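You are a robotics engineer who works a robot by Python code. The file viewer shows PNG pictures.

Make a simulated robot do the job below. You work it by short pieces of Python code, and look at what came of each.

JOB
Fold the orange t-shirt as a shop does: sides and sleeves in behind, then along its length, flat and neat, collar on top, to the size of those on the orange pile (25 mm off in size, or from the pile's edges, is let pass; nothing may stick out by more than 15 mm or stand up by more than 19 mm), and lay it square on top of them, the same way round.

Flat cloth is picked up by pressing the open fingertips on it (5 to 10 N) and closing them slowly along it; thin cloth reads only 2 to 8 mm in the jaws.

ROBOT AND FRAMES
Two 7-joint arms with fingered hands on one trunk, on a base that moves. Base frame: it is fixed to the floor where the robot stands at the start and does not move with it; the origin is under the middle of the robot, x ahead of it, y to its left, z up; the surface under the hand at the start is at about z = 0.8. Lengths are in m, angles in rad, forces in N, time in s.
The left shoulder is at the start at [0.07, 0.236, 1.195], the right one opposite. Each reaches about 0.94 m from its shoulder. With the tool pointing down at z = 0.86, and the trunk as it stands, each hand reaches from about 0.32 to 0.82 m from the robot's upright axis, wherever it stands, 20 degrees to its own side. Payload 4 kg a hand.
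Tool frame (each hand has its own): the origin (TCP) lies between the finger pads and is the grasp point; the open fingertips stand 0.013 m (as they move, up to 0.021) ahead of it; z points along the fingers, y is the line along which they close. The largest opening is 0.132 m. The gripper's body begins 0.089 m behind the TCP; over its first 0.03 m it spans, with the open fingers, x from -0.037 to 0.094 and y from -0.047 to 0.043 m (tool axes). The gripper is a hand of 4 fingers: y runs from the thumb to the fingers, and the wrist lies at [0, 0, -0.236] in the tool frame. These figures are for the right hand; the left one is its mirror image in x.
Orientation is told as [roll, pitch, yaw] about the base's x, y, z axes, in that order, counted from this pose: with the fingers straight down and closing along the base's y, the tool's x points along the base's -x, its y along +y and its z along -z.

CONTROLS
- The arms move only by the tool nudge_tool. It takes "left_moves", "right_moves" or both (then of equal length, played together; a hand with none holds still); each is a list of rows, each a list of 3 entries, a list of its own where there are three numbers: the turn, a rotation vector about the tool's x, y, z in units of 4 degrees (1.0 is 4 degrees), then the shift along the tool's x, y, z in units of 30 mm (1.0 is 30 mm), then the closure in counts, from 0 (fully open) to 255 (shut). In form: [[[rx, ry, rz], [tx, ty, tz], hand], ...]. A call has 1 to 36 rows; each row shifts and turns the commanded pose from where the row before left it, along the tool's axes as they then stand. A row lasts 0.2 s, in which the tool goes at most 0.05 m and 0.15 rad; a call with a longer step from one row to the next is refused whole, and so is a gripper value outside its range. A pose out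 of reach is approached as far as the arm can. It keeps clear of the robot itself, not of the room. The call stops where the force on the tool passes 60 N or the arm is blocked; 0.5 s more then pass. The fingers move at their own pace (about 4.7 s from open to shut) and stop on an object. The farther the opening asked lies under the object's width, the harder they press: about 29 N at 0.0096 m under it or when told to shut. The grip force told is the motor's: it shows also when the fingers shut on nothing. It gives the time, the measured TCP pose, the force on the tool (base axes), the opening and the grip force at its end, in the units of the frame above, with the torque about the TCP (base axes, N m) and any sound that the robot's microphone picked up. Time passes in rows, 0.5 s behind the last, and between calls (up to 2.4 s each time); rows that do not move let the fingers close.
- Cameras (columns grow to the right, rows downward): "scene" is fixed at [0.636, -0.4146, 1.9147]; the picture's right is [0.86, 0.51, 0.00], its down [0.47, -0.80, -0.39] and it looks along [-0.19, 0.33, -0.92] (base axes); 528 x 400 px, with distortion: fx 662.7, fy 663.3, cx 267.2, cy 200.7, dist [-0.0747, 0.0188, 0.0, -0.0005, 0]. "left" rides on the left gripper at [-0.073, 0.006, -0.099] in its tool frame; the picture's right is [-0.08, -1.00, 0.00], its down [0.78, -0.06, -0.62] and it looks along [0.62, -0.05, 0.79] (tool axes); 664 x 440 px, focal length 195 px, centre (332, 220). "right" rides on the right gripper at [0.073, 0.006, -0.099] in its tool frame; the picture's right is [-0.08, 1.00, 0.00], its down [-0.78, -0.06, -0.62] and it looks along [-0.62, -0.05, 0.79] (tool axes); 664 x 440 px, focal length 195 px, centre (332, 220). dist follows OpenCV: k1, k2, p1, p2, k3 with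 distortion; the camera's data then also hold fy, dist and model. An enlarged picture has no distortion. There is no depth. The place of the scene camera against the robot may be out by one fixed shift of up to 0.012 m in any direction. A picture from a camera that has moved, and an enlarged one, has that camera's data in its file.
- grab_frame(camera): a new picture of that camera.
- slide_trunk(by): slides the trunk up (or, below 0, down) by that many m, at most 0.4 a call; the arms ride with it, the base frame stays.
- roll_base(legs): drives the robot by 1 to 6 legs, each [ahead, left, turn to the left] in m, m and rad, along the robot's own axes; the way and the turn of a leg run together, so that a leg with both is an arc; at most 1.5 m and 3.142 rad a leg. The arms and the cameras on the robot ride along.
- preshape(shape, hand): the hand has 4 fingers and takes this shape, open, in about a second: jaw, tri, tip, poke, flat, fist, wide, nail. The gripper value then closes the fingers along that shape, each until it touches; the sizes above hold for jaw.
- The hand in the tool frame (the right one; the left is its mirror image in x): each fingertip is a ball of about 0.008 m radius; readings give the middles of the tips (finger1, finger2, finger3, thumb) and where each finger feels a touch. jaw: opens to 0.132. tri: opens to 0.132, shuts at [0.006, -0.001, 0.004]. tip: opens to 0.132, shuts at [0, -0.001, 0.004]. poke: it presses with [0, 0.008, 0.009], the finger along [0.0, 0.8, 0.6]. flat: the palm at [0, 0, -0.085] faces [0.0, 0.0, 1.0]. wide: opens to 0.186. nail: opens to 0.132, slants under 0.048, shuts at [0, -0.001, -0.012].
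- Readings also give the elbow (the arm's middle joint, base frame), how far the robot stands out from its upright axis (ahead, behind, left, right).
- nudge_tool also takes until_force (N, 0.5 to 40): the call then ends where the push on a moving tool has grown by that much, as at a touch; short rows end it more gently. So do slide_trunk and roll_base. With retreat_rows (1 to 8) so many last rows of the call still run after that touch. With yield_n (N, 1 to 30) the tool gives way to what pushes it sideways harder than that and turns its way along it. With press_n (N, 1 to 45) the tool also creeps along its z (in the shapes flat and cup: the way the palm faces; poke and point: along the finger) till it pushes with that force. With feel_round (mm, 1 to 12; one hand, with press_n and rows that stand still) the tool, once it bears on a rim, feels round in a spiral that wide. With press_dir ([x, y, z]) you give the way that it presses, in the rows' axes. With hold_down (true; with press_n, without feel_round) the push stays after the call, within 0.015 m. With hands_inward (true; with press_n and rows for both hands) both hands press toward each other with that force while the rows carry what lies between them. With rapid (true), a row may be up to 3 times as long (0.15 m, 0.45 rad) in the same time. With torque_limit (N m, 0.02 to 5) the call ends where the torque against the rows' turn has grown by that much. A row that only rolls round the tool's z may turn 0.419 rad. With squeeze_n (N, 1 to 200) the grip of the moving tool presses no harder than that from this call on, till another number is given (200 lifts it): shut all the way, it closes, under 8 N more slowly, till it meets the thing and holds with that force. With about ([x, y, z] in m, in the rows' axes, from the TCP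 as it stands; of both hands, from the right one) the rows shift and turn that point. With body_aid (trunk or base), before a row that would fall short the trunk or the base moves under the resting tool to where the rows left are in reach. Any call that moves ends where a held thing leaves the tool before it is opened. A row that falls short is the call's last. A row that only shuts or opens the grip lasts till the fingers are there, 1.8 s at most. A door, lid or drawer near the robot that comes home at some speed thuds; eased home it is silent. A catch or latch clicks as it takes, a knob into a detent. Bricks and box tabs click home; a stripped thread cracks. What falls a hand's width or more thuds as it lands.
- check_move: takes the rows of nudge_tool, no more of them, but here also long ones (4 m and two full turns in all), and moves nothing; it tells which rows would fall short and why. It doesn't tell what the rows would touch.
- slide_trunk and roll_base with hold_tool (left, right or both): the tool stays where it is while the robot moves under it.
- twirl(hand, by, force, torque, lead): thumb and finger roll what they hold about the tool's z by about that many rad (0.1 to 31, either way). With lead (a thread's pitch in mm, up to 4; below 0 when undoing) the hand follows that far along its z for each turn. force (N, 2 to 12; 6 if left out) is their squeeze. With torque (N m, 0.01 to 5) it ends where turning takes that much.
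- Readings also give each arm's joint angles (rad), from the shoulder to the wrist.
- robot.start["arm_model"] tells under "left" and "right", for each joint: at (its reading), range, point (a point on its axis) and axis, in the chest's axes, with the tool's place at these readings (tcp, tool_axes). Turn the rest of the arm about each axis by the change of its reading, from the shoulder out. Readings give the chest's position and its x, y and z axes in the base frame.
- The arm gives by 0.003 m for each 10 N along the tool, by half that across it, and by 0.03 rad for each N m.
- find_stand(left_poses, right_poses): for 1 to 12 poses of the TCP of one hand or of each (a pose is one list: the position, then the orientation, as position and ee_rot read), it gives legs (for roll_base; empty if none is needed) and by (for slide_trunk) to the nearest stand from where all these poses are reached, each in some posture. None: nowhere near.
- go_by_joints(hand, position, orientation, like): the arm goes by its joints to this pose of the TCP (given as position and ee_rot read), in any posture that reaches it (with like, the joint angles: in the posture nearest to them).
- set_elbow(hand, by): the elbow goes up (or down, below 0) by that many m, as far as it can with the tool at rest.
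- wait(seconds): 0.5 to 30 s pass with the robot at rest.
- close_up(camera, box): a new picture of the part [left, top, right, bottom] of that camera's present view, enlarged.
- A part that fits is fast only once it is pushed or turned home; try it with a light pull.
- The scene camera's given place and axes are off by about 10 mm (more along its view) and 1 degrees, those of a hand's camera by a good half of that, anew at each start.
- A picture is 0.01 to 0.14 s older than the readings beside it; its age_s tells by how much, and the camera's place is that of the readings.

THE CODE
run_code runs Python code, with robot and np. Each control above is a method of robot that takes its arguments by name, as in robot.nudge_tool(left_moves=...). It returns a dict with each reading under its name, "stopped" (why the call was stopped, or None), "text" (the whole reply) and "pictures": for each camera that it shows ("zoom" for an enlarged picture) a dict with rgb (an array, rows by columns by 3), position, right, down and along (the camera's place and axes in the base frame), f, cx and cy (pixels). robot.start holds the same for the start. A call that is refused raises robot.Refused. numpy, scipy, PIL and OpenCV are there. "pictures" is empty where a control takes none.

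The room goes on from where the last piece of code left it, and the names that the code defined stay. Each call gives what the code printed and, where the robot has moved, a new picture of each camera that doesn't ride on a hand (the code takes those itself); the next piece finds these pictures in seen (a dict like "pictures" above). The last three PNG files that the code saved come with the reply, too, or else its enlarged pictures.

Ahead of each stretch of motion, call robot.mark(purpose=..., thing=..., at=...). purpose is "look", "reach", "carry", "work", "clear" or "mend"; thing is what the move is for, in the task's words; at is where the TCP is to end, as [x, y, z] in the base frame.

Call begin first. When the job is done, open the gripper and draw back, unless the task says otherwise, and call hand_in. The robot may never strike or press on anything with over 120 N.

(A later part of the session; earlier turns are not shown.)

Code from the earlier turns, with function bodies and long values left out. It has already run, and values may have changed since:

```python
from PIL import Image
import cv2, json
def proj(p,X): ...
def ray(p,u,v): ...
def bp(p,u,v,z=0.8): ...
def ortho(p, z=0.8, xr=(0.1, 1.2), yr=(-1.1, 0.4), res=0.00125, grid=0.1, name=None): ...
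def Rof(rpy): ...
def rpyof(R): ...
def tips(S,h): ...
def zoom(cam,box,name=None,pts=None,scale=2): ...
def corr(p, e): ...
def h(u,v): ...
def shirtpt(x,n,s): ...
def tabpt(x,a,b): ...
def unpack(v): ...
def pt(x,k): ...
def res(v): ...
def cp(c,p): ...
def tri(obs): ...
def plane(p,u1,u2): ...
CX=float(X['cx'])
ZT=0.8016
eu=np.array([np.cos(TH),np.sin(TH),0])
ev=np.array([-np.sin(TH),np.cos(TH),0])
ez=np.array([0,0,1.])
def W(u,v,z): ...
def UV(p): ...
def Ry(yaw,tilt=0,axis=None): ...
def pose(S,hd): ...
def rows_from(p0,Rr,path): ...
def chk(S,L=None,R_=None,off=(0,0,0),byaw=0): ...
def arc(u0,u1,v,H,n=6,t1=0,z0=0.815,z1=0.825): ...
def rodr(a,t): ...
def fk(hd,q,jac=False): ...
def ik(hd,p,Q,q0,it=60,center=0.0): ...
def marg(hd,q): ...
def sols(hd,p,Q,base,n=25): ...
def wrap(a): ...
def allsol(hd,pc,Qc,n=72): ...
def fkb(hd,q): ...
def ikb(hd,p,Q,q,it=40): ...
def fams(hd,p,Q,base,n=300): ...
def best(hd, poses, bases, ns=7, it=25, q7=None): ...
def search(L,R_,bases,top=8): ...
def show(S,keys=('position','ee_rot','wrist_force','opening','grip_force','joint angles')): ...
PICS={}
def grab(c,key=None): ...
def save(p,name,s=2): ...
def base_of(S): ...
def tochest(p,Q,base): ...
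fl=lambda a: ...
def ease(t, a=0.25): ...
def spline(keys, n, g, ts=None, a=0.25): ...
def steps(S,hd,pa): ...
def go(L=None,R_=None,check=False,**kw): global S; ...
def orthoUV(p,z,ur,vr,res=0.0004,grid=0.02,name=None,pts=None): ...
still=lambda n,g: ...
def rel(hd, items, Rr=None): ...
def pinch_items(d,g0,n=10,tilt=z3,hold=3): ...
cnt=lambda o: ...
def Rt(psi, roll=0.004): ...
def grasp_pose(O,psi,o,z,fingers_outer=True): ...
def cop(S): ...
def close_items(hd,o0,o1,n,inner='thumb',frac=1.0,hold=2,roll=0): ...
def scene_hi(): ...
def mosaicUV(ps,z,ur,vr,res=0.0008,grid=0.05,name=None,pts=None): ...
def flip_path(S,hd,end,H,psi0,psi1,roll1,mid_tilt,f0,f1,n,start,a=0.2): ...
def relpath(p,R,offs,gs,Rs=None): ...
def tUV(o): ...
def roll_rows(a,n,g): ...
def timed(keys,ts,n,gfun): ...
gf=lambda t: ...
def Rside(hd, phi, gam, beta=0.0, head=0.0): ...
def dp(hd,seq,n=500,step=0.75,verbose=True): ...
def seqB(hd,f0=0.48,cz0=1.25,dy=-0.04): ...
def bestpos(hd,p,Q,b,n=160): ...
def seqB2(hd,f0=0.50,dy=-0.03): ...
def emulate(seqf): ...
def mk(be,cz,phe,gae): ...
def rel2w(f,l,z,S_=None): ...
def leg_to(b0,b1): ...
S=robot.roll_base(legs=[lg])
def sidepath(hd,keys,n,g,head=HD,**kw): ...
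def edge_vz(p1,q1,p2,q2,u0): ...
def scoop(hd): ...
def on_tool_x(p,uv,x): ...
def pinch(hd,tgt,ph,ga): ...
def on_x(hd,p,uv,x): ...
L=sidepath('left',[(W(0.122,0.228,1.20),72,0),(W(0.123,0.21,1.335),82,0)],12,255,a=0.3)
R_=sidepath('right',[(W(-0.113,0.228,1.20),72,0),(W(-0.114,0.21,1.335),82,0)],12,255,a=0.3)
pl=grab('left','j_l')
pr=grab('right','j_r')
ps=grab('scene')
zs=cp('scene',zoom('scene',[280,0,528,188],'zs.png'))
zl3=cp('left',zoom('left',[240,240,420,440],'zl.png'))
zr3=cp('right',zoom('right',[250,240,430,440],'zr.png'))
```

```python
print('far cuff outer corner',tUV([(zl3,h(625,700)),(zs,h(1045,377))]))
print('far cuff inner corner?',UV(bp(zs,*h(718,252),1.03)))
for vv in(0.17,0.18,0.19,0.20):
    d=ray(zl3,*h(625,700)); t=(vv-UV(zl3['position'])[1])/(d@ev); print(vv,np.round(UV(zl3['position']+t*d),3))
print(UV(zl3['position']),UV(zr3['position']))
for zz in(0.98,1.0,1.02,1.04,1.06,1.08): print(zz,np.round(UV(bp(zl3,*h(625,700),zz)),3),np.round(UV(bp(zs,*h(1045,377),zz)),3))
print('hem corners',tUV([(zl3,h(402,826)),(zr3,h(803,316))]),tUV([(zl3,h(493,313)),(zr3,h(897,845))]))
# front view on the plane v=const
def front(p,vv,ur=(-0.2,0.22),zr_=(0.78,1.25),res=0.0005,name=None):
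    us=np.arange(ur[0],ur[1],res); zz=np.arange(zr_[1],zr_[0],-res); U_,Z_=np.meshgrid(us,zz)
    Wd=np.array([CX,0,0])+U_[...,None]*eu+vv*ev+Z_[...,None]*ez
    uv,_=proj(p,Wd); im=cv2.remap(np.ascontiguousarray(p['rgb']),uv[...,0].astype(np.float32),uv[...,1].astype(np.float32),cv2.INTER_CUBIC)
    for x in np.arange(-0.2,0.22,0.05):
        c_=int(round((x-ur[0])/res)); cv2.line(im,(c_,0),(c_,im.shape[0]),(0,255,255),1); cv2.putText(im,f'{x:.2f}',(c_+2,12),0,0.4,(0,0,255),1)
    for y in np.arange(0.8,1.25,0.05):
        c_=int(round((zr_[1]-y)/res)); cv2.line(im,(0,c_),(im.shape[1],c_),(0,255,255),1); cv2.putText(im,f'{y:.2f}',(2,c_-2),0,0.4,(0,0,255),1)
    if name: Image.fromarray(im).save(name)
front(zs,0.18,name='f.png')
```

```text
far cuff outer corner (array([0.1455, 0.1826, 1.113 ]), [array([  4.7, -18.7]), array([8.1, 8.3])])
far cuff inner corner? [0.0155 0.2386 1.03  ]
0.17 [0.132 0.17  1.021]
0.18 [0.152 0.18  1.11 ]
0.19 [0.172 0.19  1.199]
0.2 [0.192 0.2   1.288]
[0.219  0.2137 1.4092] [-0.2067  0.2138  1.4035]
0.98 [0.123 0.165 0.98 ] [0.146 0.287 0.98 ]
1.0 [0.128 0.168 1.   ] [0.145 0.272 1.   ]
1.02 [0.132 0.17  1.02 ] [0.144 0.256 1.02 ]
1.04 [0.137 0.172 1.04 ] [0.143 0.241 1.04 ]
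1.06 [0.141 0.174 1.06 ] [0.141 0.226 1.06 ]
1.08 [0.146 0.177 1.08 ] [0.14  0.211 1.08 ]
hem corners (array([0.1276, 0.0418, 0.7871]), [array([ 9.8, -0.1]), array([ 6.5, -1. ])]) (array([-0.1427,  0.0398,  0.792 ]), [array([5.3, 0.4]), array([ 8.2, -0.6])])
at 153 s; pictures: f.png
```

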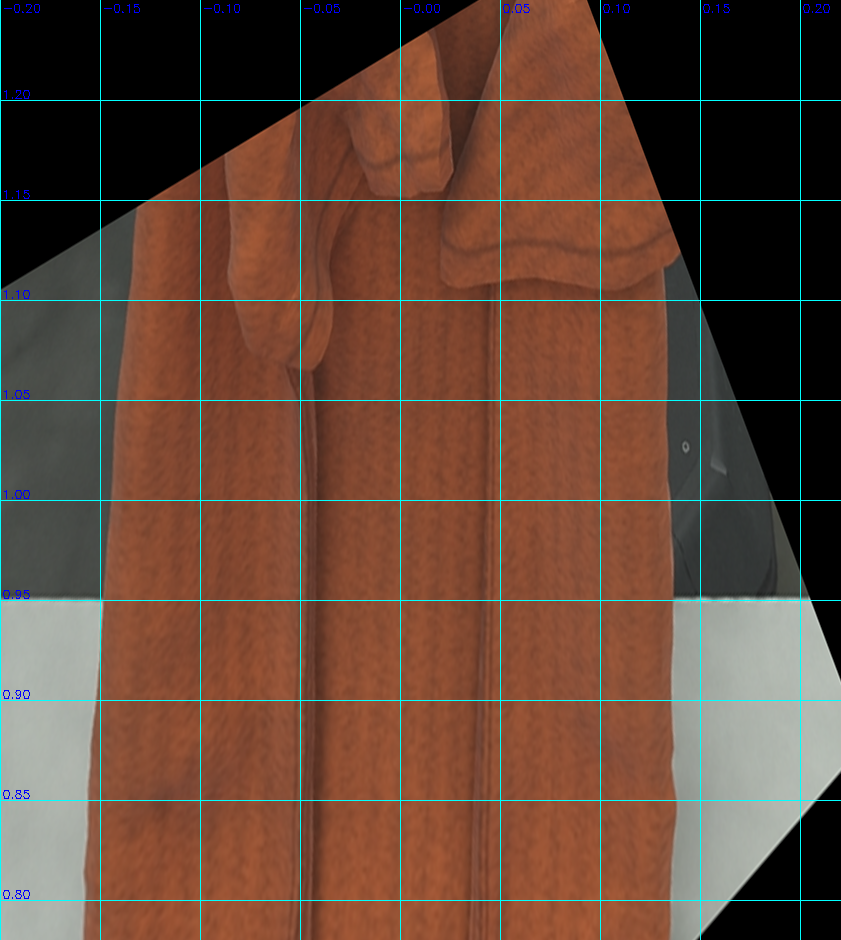

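```python
gp=lambda k:cp(*PICS[k])
print('near leg foot',[np.round(bp(gp('e_r'),*h(*q),0),3) for q in((155,288),(192,283))], 'far',[np.round(bp(gp('e_l'),*h(*q),0),3) for q in((1150,299),(1186,305))])
print('near leg by left',[np.round(bp(gp('e_l'),*h(*q),0),3) for q in((800,238),(803,252))])
bx,by,bh=S['robot x, y, heading']
def tob(p): d=p[:2]-np.array([bx,by]); return np.round([d[0]*np.cos(bh)+d[1]*np.sin(bh),-d[0]*np.sin(bh)+d[1]*np.cos(bh),p[2]],3)
X_,e_=tri([(gp('h_l'),h(999,325)),(gp('i_l'),h(1006,690))]); print(tob(X_),e_)
for q in((999,325),(1120,430),(1328,440),(1015,205)): print(tob(bp(gp('h_l'),*h(*q),X_[2])))
for q in((360,270),(240,388),(0,385),(335,135)): print(tob(bp(gp('h_r'),*h(*q),X_[2])))
print(S['stands out'],S['left_elbow'],S['right_elbow'])
pz=cp('right',zoom('right',[500,240,664,400],'zr.png')); pz2=cp('left',zoom('left',[0,200,200,440],'zl.png'))
```

```text
near leg foot [array([0.211, 0.275, 0.   ]), array([0.252, 0.271, 0.   ])] far [array([0.894, 0.247, 0.   ]), array([0.933, 0.247, 0.   ])]
near leg by left [array([0.259, 0.261, 0.   ]), array([0.276, 0.231, 0.   ])]
[ 0.269 -0.099  0.176] [array([-0.8,  0.4]), array([ 0.7, -0. ])]
[ 0.267 -0.099  0.176]
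[0.281 0.106 0.176]
[0.18  0.205 0.176]
[ 0.127 -0.243  0.176]
[0.251 0.107 0.176]
[ 0.268 -0.127  0.176]
[ 0.134 -0.24   0.176]
[0.101 0.258 0.176]
[0.64, 0.29, 0.58, 0.59] [1.063, 0.4851, 1.197] [0.0639, 0.517, 1.215]
at 153 s; pictures: zr.png, zl.png
```

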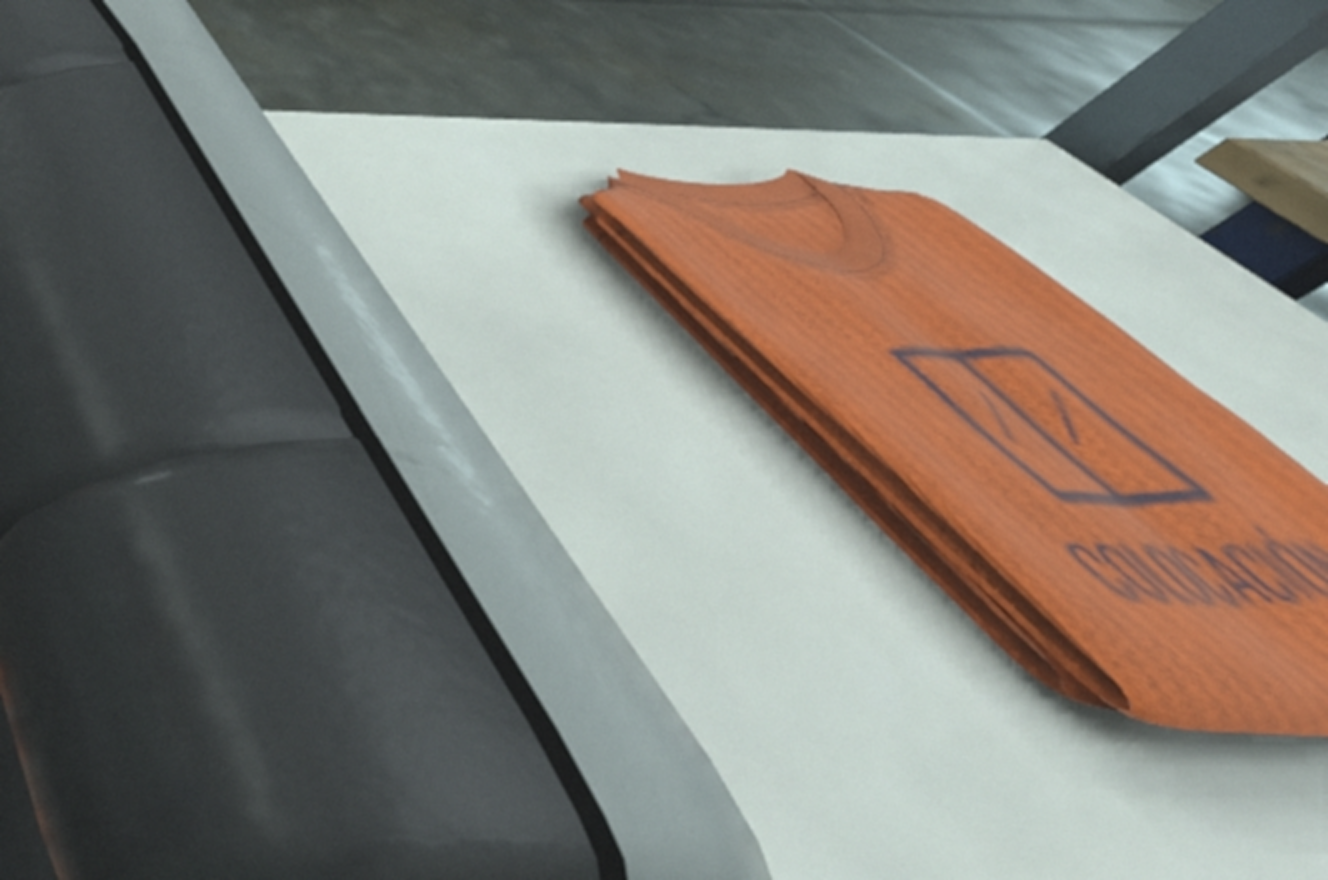

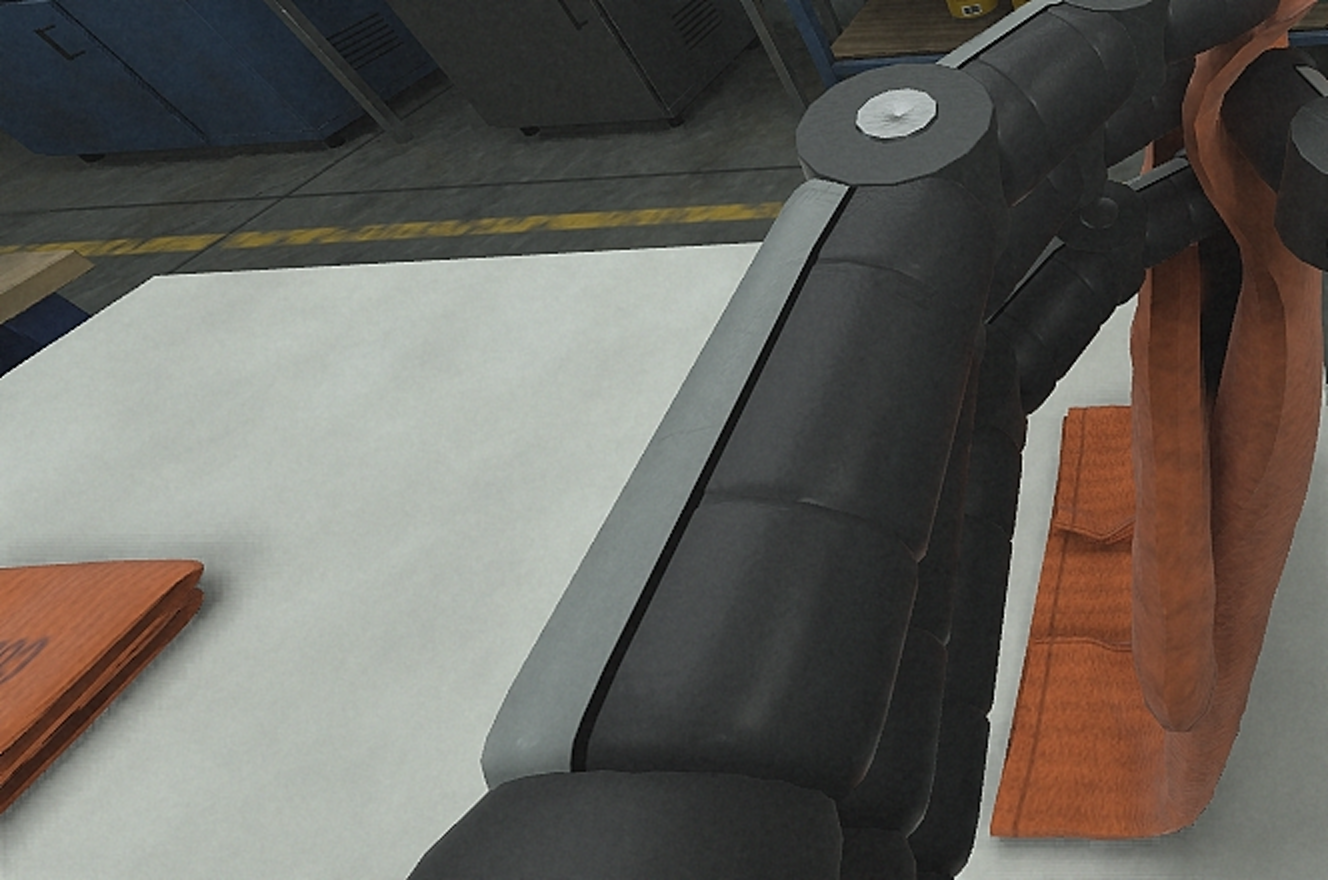

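```python
robot.mark(purpose='carry',thing='orange t-shirt',at=fl(pose(S,'left')[0]+ez*0.19))
S=robot.slide_trunk(by=0.19); show(S); cop(S)
pl=grab('left','k_l'); pr=grab('right','k_r'); save(pl,'l.png'); save(pr,'r.png')
zs=cp('scene',zoom('scene',[280,0,528,188],'zs.png'))
```

```text
t 155.4 stopped None base [0.5796, 0.7894, -1.593] chest [0.5758, 0.7845, 1.455]
  left uv [0.1232 0.2091 1.5241] {'position': [0.6854, 0.2055, 1.5241], 'ee_rot': [1.951, -1.422, 1.163], 'wrist_force': [-0.2, 0.0, -1.1], 'opening': 0.0, 'grip_force': 12.2, 'joint angles': [1.166, 0.904, -0.665, 1.59, -0.808, 0.918, 2.683]}
  right uv [-0.1126  0.2087  1.5235] {'position': [0.4497, 0.2119, 1.5235], 'ee_rot': [1.885, 1.428, -1.279], 'wrist_force': [1.3, -1.4, -0.3], 'opening': 0.0, 'grip_force': 12.0, 'joint angles': [1.251, 0.951, -0.845, 1.628, -0.607, 0.925, 2.798]}
left F tool [ 1.1 -0.1  0.1] centre of pressure x,y(+ = fingers) [-0.166  0.021] [[-0.0223, 0.0007, 0.0048], [0.0002, 0.0097, 0.0066], [0.0226, 0.0019, 0.0047], [-0.0001, -0.0092, 0.0033]] {}
right F tool [-0.5  1.3  1.3] centre of pressure x,y(+ = fingers) [-0.013 -0.423] [[0.024, -0.0045, 0.0018], [-0.0002, 0.0132, 0.0072], [-0.0233, -0.0016, 0.0041], [0.0002, -0.0064, 0.0045]] {}
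at 158 s; pictures: scene, l.png, r.png, zs.png
```

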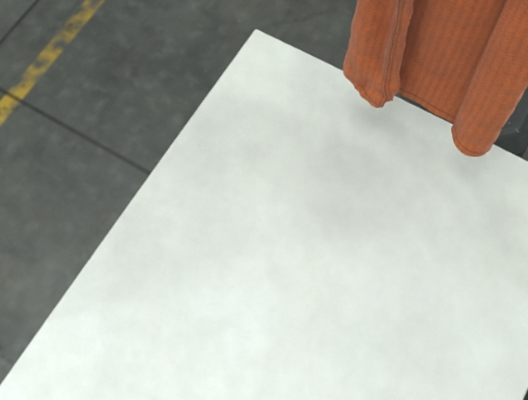

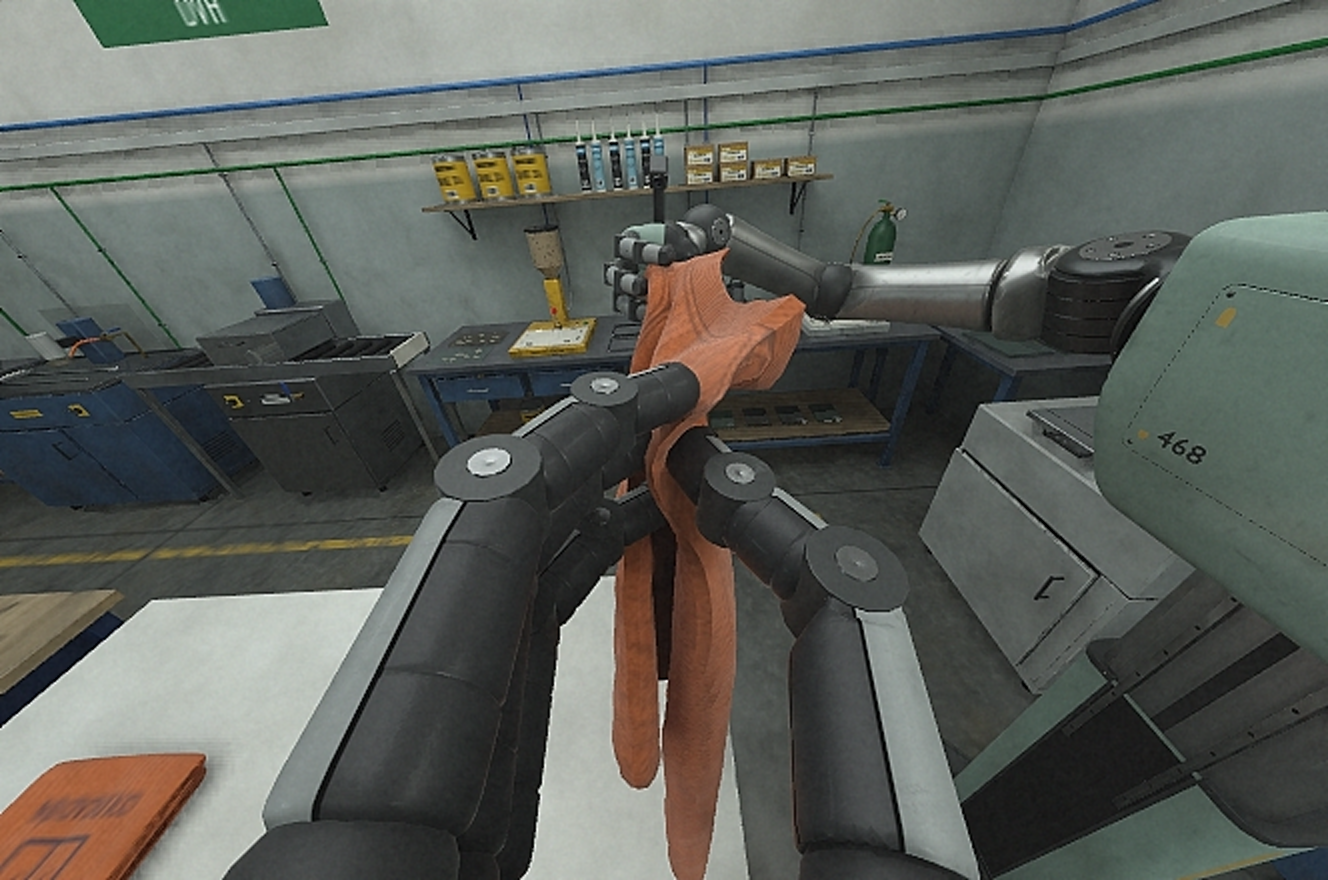

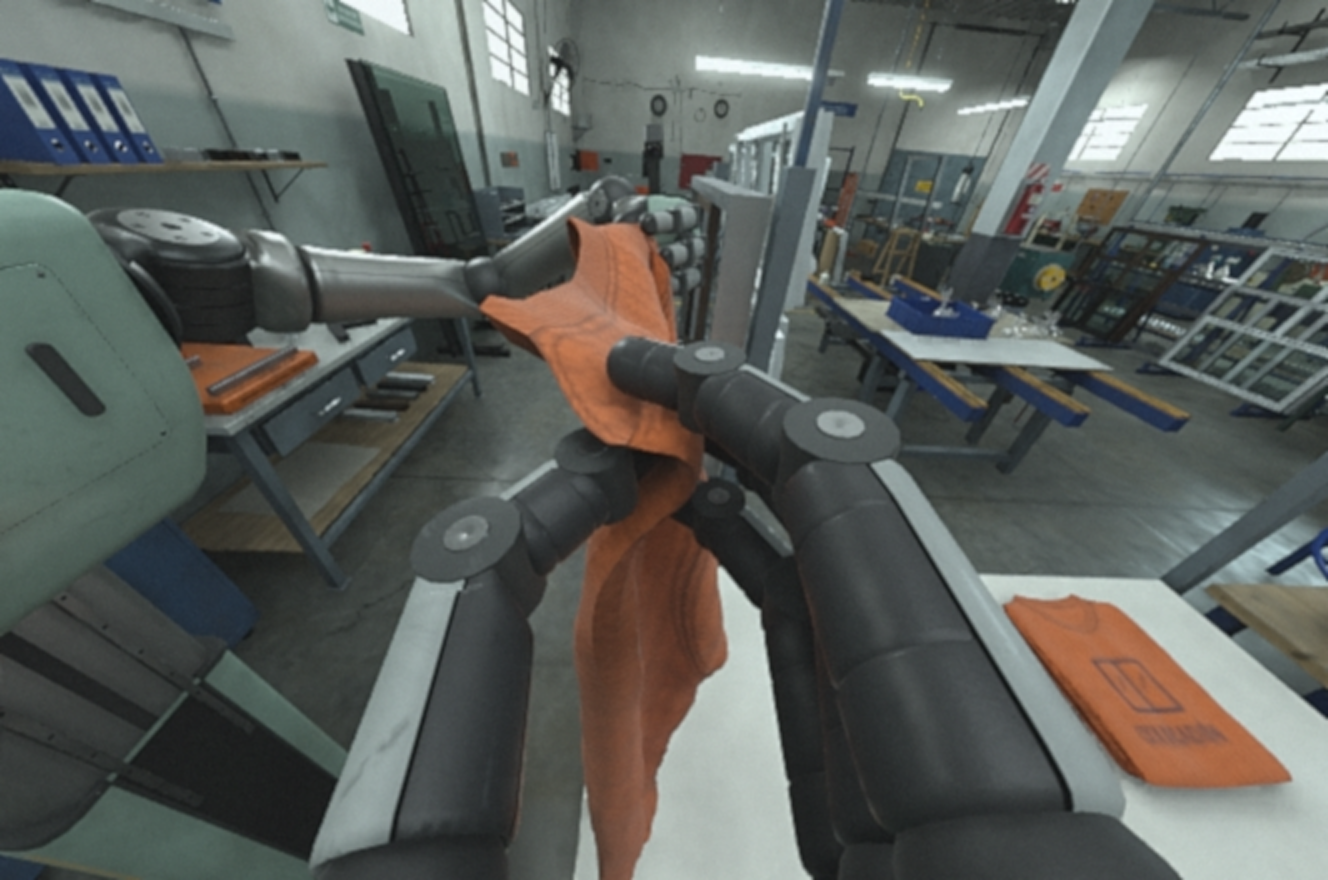

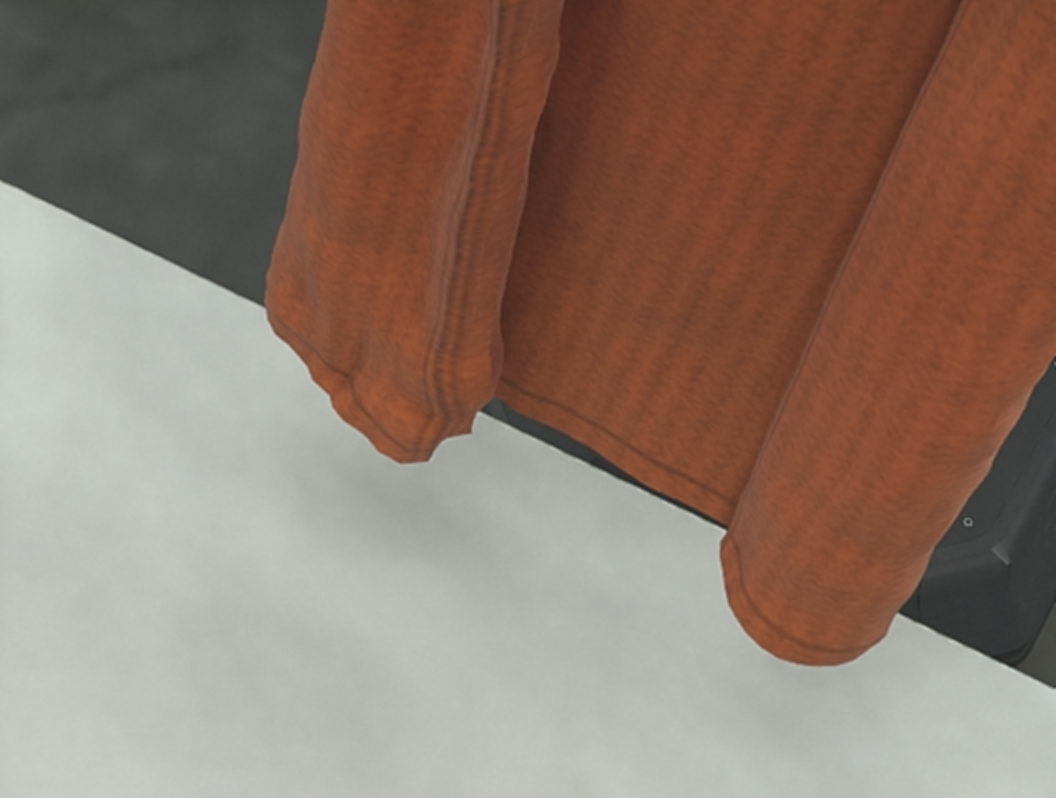

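```python
pts=[(268,318),(305,370),(340,418),(400,462),(428,461),(445,437),(470,433),(480,410),(500,400),(600,455),(725,528),(722,550),(735,615),(780,658),(835,666),(885,638)]
for zz in(0.86,0.875): print(zz,[tuple(np.round(UV(bp(zs,*h(*q),zz))[:2],3)) for q in pts])
orthoUV(zs,0.865,(-0.2,0.2),(0.1,0.32),name='o.png')
zl3=cp('left',zoom('left',[270,300,420,440],'zl.png')); zr3=cp('right',zoom('right',[250,290,410,440],'zr.png'))
```

```text
0.86 [(np.float64(-0.158), np.float64(0.233)), (np.float64(-0.131), np.float64(0.217)), (np.float64(-0.106), np.float64(0.203)), (np.float64(-0.073), np.float64(0.196)), (np.float64(-0.063), np.float64(0.203)), (np.float64(-0.062), np.float64(0.218)), (np.float64(-0.053), np.float64(0.225)), (np.float64(-0.055), np.float64(0.238)), (np.float64(-0.049), np.float64(0.247)), (np.float64(0.001), np.float64(0.244)), (np.float64(0.063), np.float64(0.238)), (np.float64(0.067), np.float64(0.227)), (np.float64(0.085), np.float64(0.201)), (np.float64(0.11), np.float64(0.192)), (np.float64(0.131), np.float64(0.2)), (np.float64(0.144), np.float64(0.223))]
0.875 [(np.float64(-0.155), np.float64(0.223)), (np.float64(-0.128), np.float64(0.208)), (np.float64(-0.103), np.float64(0.194)), (np.float64(-0.071), np.float64(0.188)), (np.float64(-0.06), np.float64(0.194)), (np.float64(-0.059), np.float64(0.208)), (np.float64(-0.051), np.float64(0.216)), (np.float64(-0.052), np.float64(0.228)), (np.float64(-0.047), np.float64(0.237)), (np.float64(0.002), np.float64(0.234)), (np.float64(0.064), np.float64(0.228)), (np.float64(0.067), np.float64(0.218)), (np.float64(0.085), np.float64(0.193)), (np.float64(0.11), np.float64(0.184)), (np.float64(0.131), np.float64(0.192)), (np.float64(0.143), np.float64(0.214))]
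at 163 s; pictures: o.png, zl.png, zr.png
```

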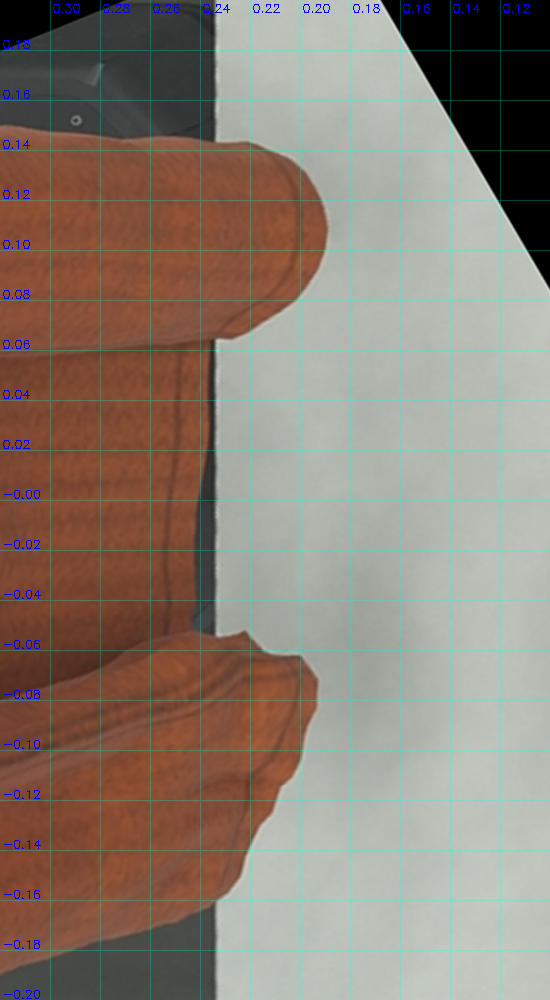

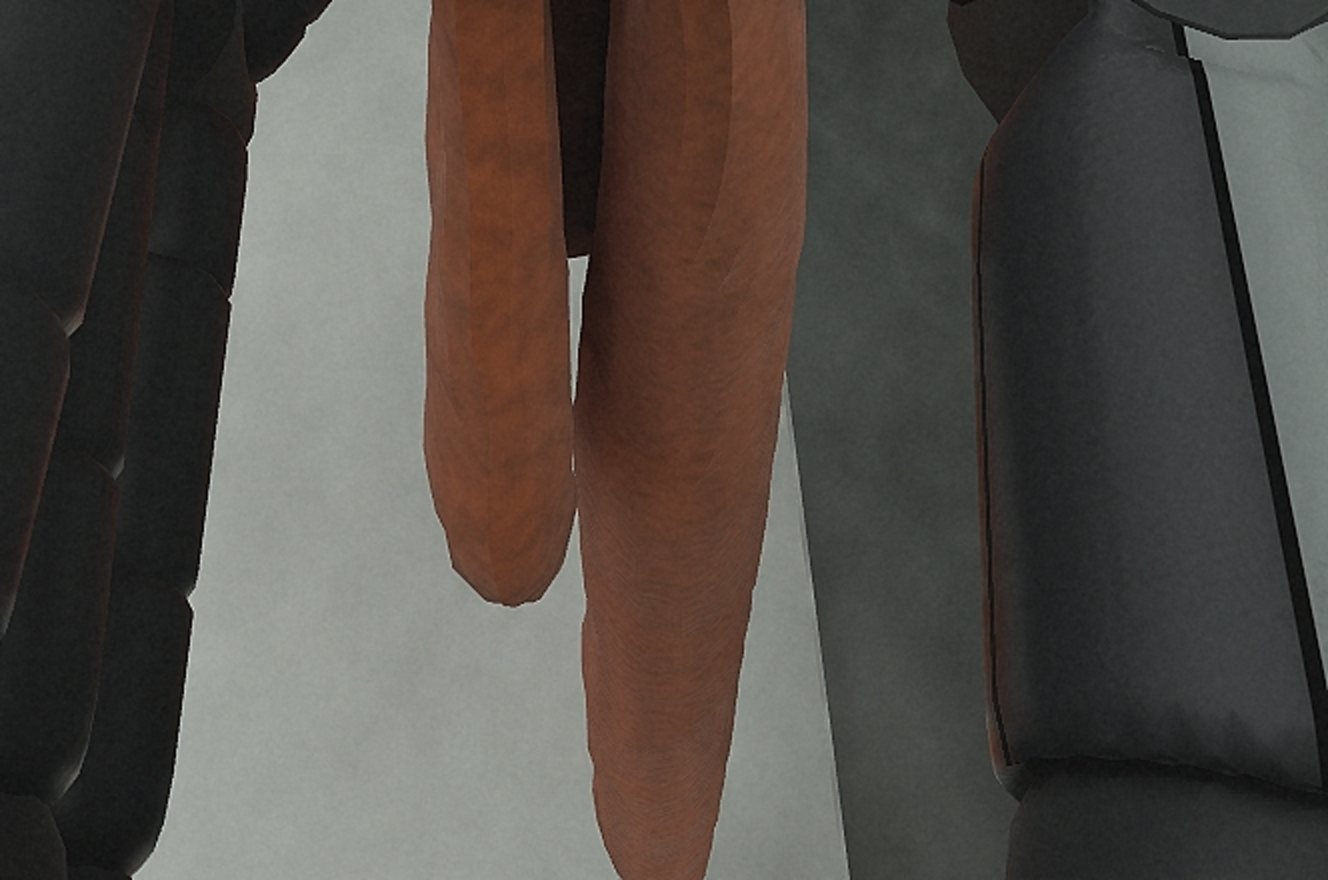

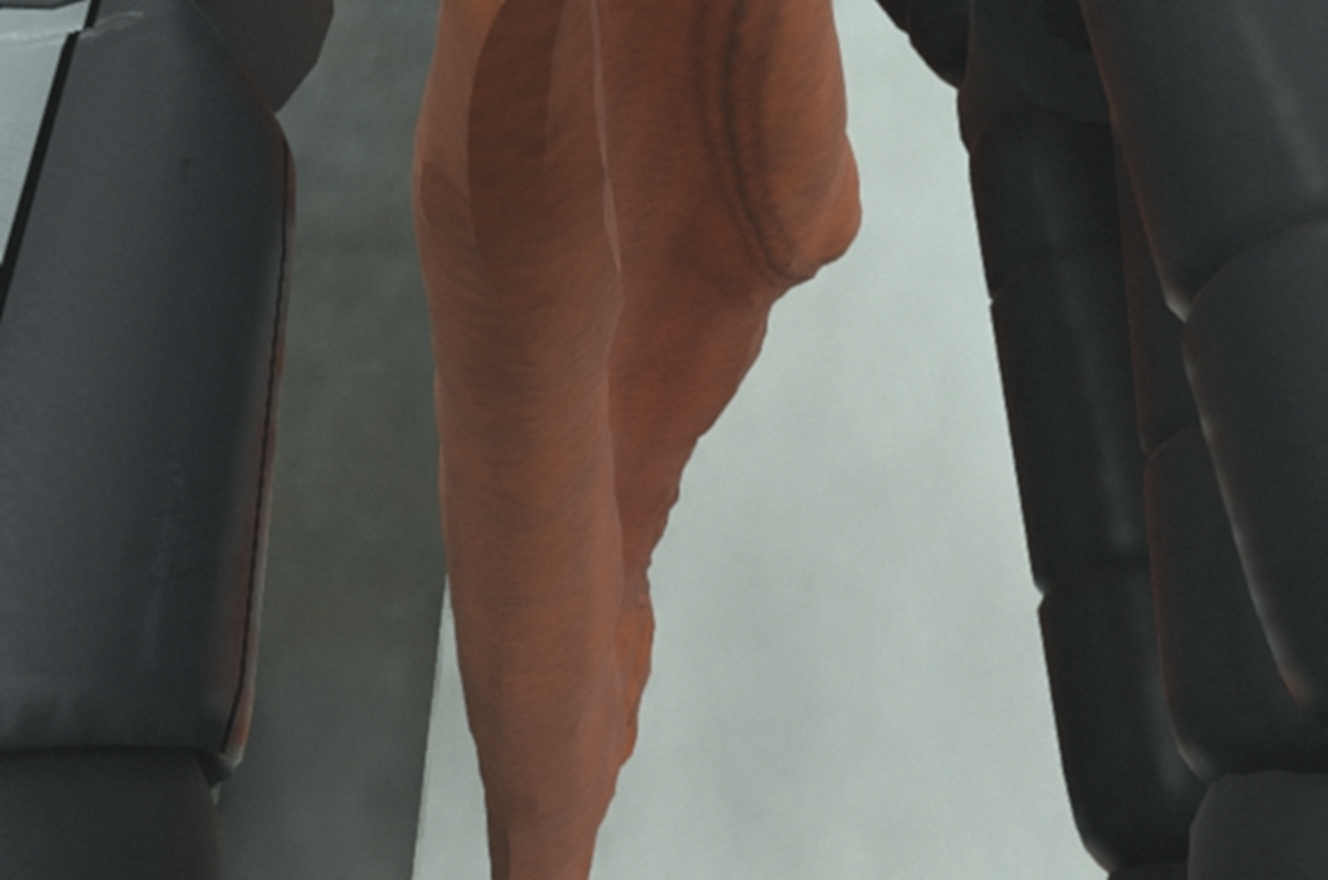

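```python
b0=S['robot x, y, heading']; b1=[-0.232,0.245,0.0]; b2=[0.185,-0.735,0.0]
legs=[leg_to(b0,b1),leg_to(b1,b2)]; print(legs)
robot.mark(purpose='carry',thing='orange t-shirt',at=[0.765,-0.615,1.524])
S=robot.roll_base(legs=legs); show(S); print(S.get('cut short')); cop(S)
pl=grab('left','l_l'); pr=grab('right','l_r'); save(pl,'l.png'); save(pr,'r.png')
```

```text
[[-0.19862849265985583, -1.0705314892607514, 1.593], [0.41700000000000004, -0.98, 0.0]]
t 173.9 stopped None base [0.178, -0.7652, 0.012] chest [0.1867, -0.7645, 1.455]
  left uv [ 0.2226 -0.6272  1.5249] {'position': [0.7606, -0.6334, 1.5249], 'ee_rot': [1.941, -1.424, 2.778], 'wrist_force': [0.3, -0.5, -1.0], 'opening': 0.0, 'grip_force': 11.7, 'joint angles': [1.166, 0.906, -0.661, 1.592, -0.808, 0.916, 2.684]}
  right uv [ 0.2314 -0.863   1.5239] {'position': [0.7626, -0.8693, 1.5239], 'ee_rot': [1.899, 1.426, 0.344], 'wrist_force': [1.7, 1.2, -0.4], 'opening': 0.0, 'grip_force': 11.9, 'joint angles': [1.25, 0.953, -0.841, 1.632, -0.607, 0.923, 2.801]}
  extra {'cut short': 'leg 1'}
leg 1
left F tool [1.1 0.2 0.4] centre of pressure x,y(+ = fingers) [-0.138 -0.071] [[-0.0223, 0.0007, 0.0048], [-0.0001, 0.0118, 0.0077], [0.0226, 0.0019, 0.0047], [0.0, -0.0081, 0.0044]] {}
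right F tool [-0.7  1.6  1.1] centre of pressure x,y(+ = fingers) [ 0.043 -0.525] [[0.024, -0.0045, 0.0018], [-0.0002, 0.0132, 0.0072], [-0.0233, -0.0016, 0.0041], [0.0002, -0.0064, 0.0045]] {}
at 175 s; pictures: scene, l.png, r.png
```

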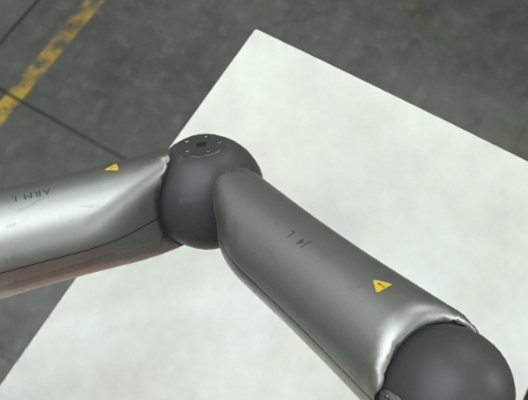

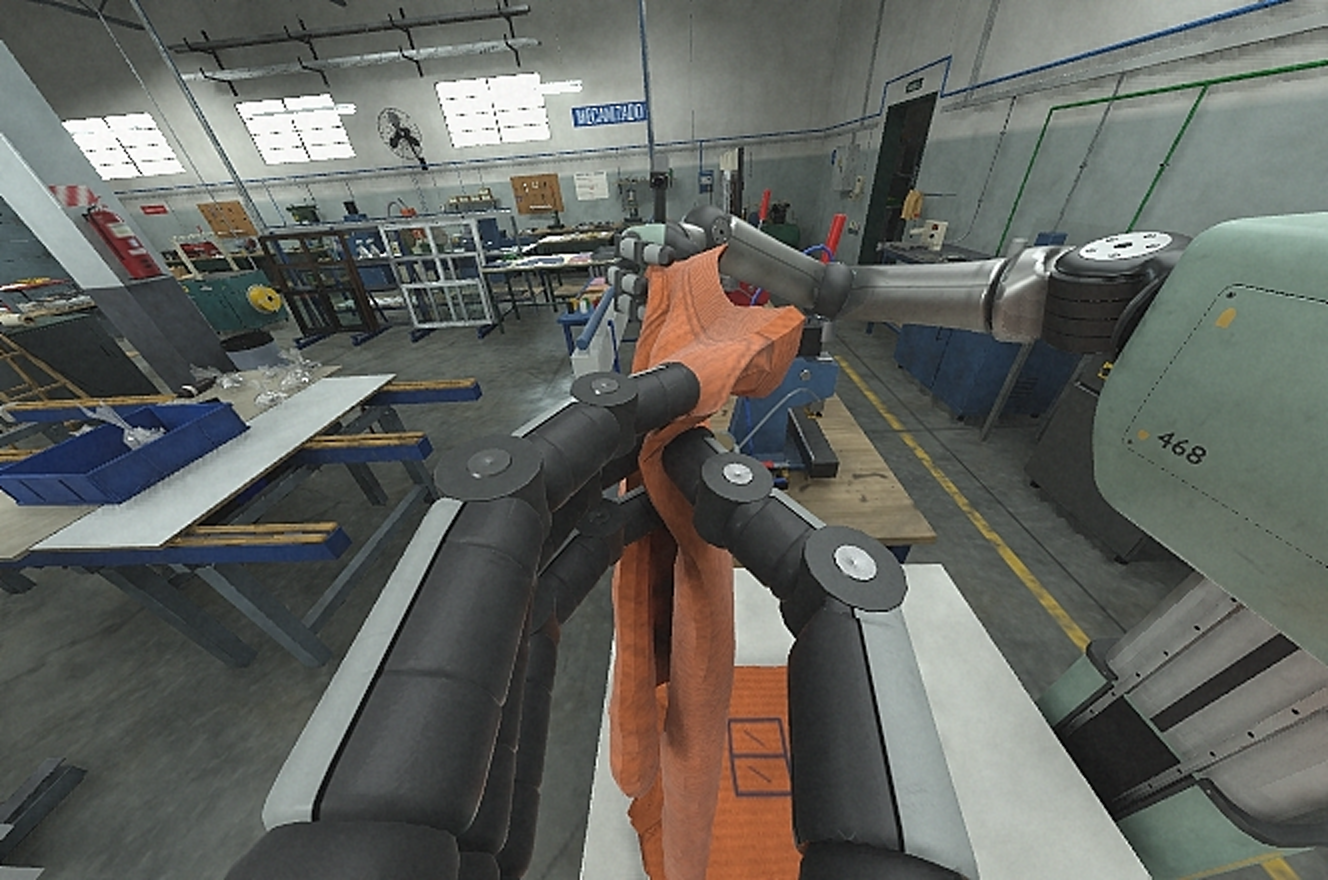

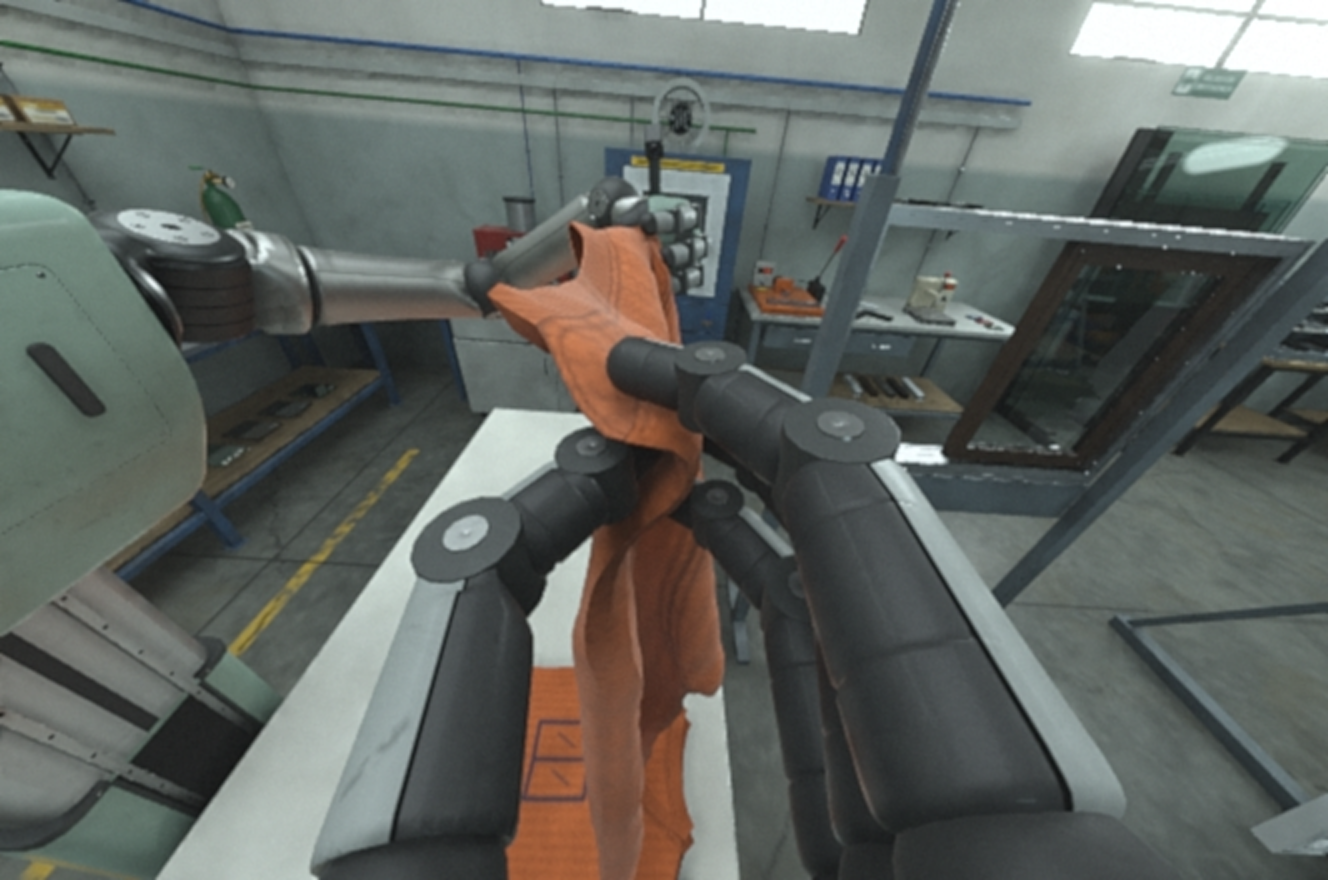

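```python
a=cp('left',zoom('left',[330,80,510,300],'a.png')); b=cp('left',zoom('left',[280,300,480,440],'b.png')); c=cp('right',zoom('right',[200,300,400,440],'c.png'))
print(a['rgb'].shape,S['right_elbow'],S['stands out'])
print('bench corner',[np.round(bp(pl,*h(935,541),z_),3) for z_ in(0.8,0.85,0.9,0.95)])
print('by two views',tri([(pl,h(935,541)),(gp('k_l'),h(122,595))]))
print('table corner',np.round(bp(pl,*h(940,564),ZT),3),np.round(bp(pr,*h(493,408),ZT),3))
print('machine foot',[np.round(bp(pl,*h(836,478),z_),3) for z_ in(0.85,0.9)])
```

```text
(440, 664, 3) [0.471, -1.2642, 1.406] [0.64, 0.29, 0.58, 0.59]
bench corner [array([ 0.149, -1.185,  0.8  ]), array([ 0.187, -1.145,  0.85 ]), array([ 0.225, -1.104,  0.9  ]), array([ 0.263, -1.063,  0.95 ])]
by two views (array([ 0.1832, -1.1501,  0.8425]), [array([-0.3,  0.1]), array([ 0.1, -0.3])])
table corner [ 0.175 -1.117  0.802] [0.157 0.246 0.802]
machine foot [array([ 0.332, -1.377,  0.85 ]), array([ 0.36 , -1.321,  0.9  ])]
at 177 s; pictures: a.png, b.png, c.png
```

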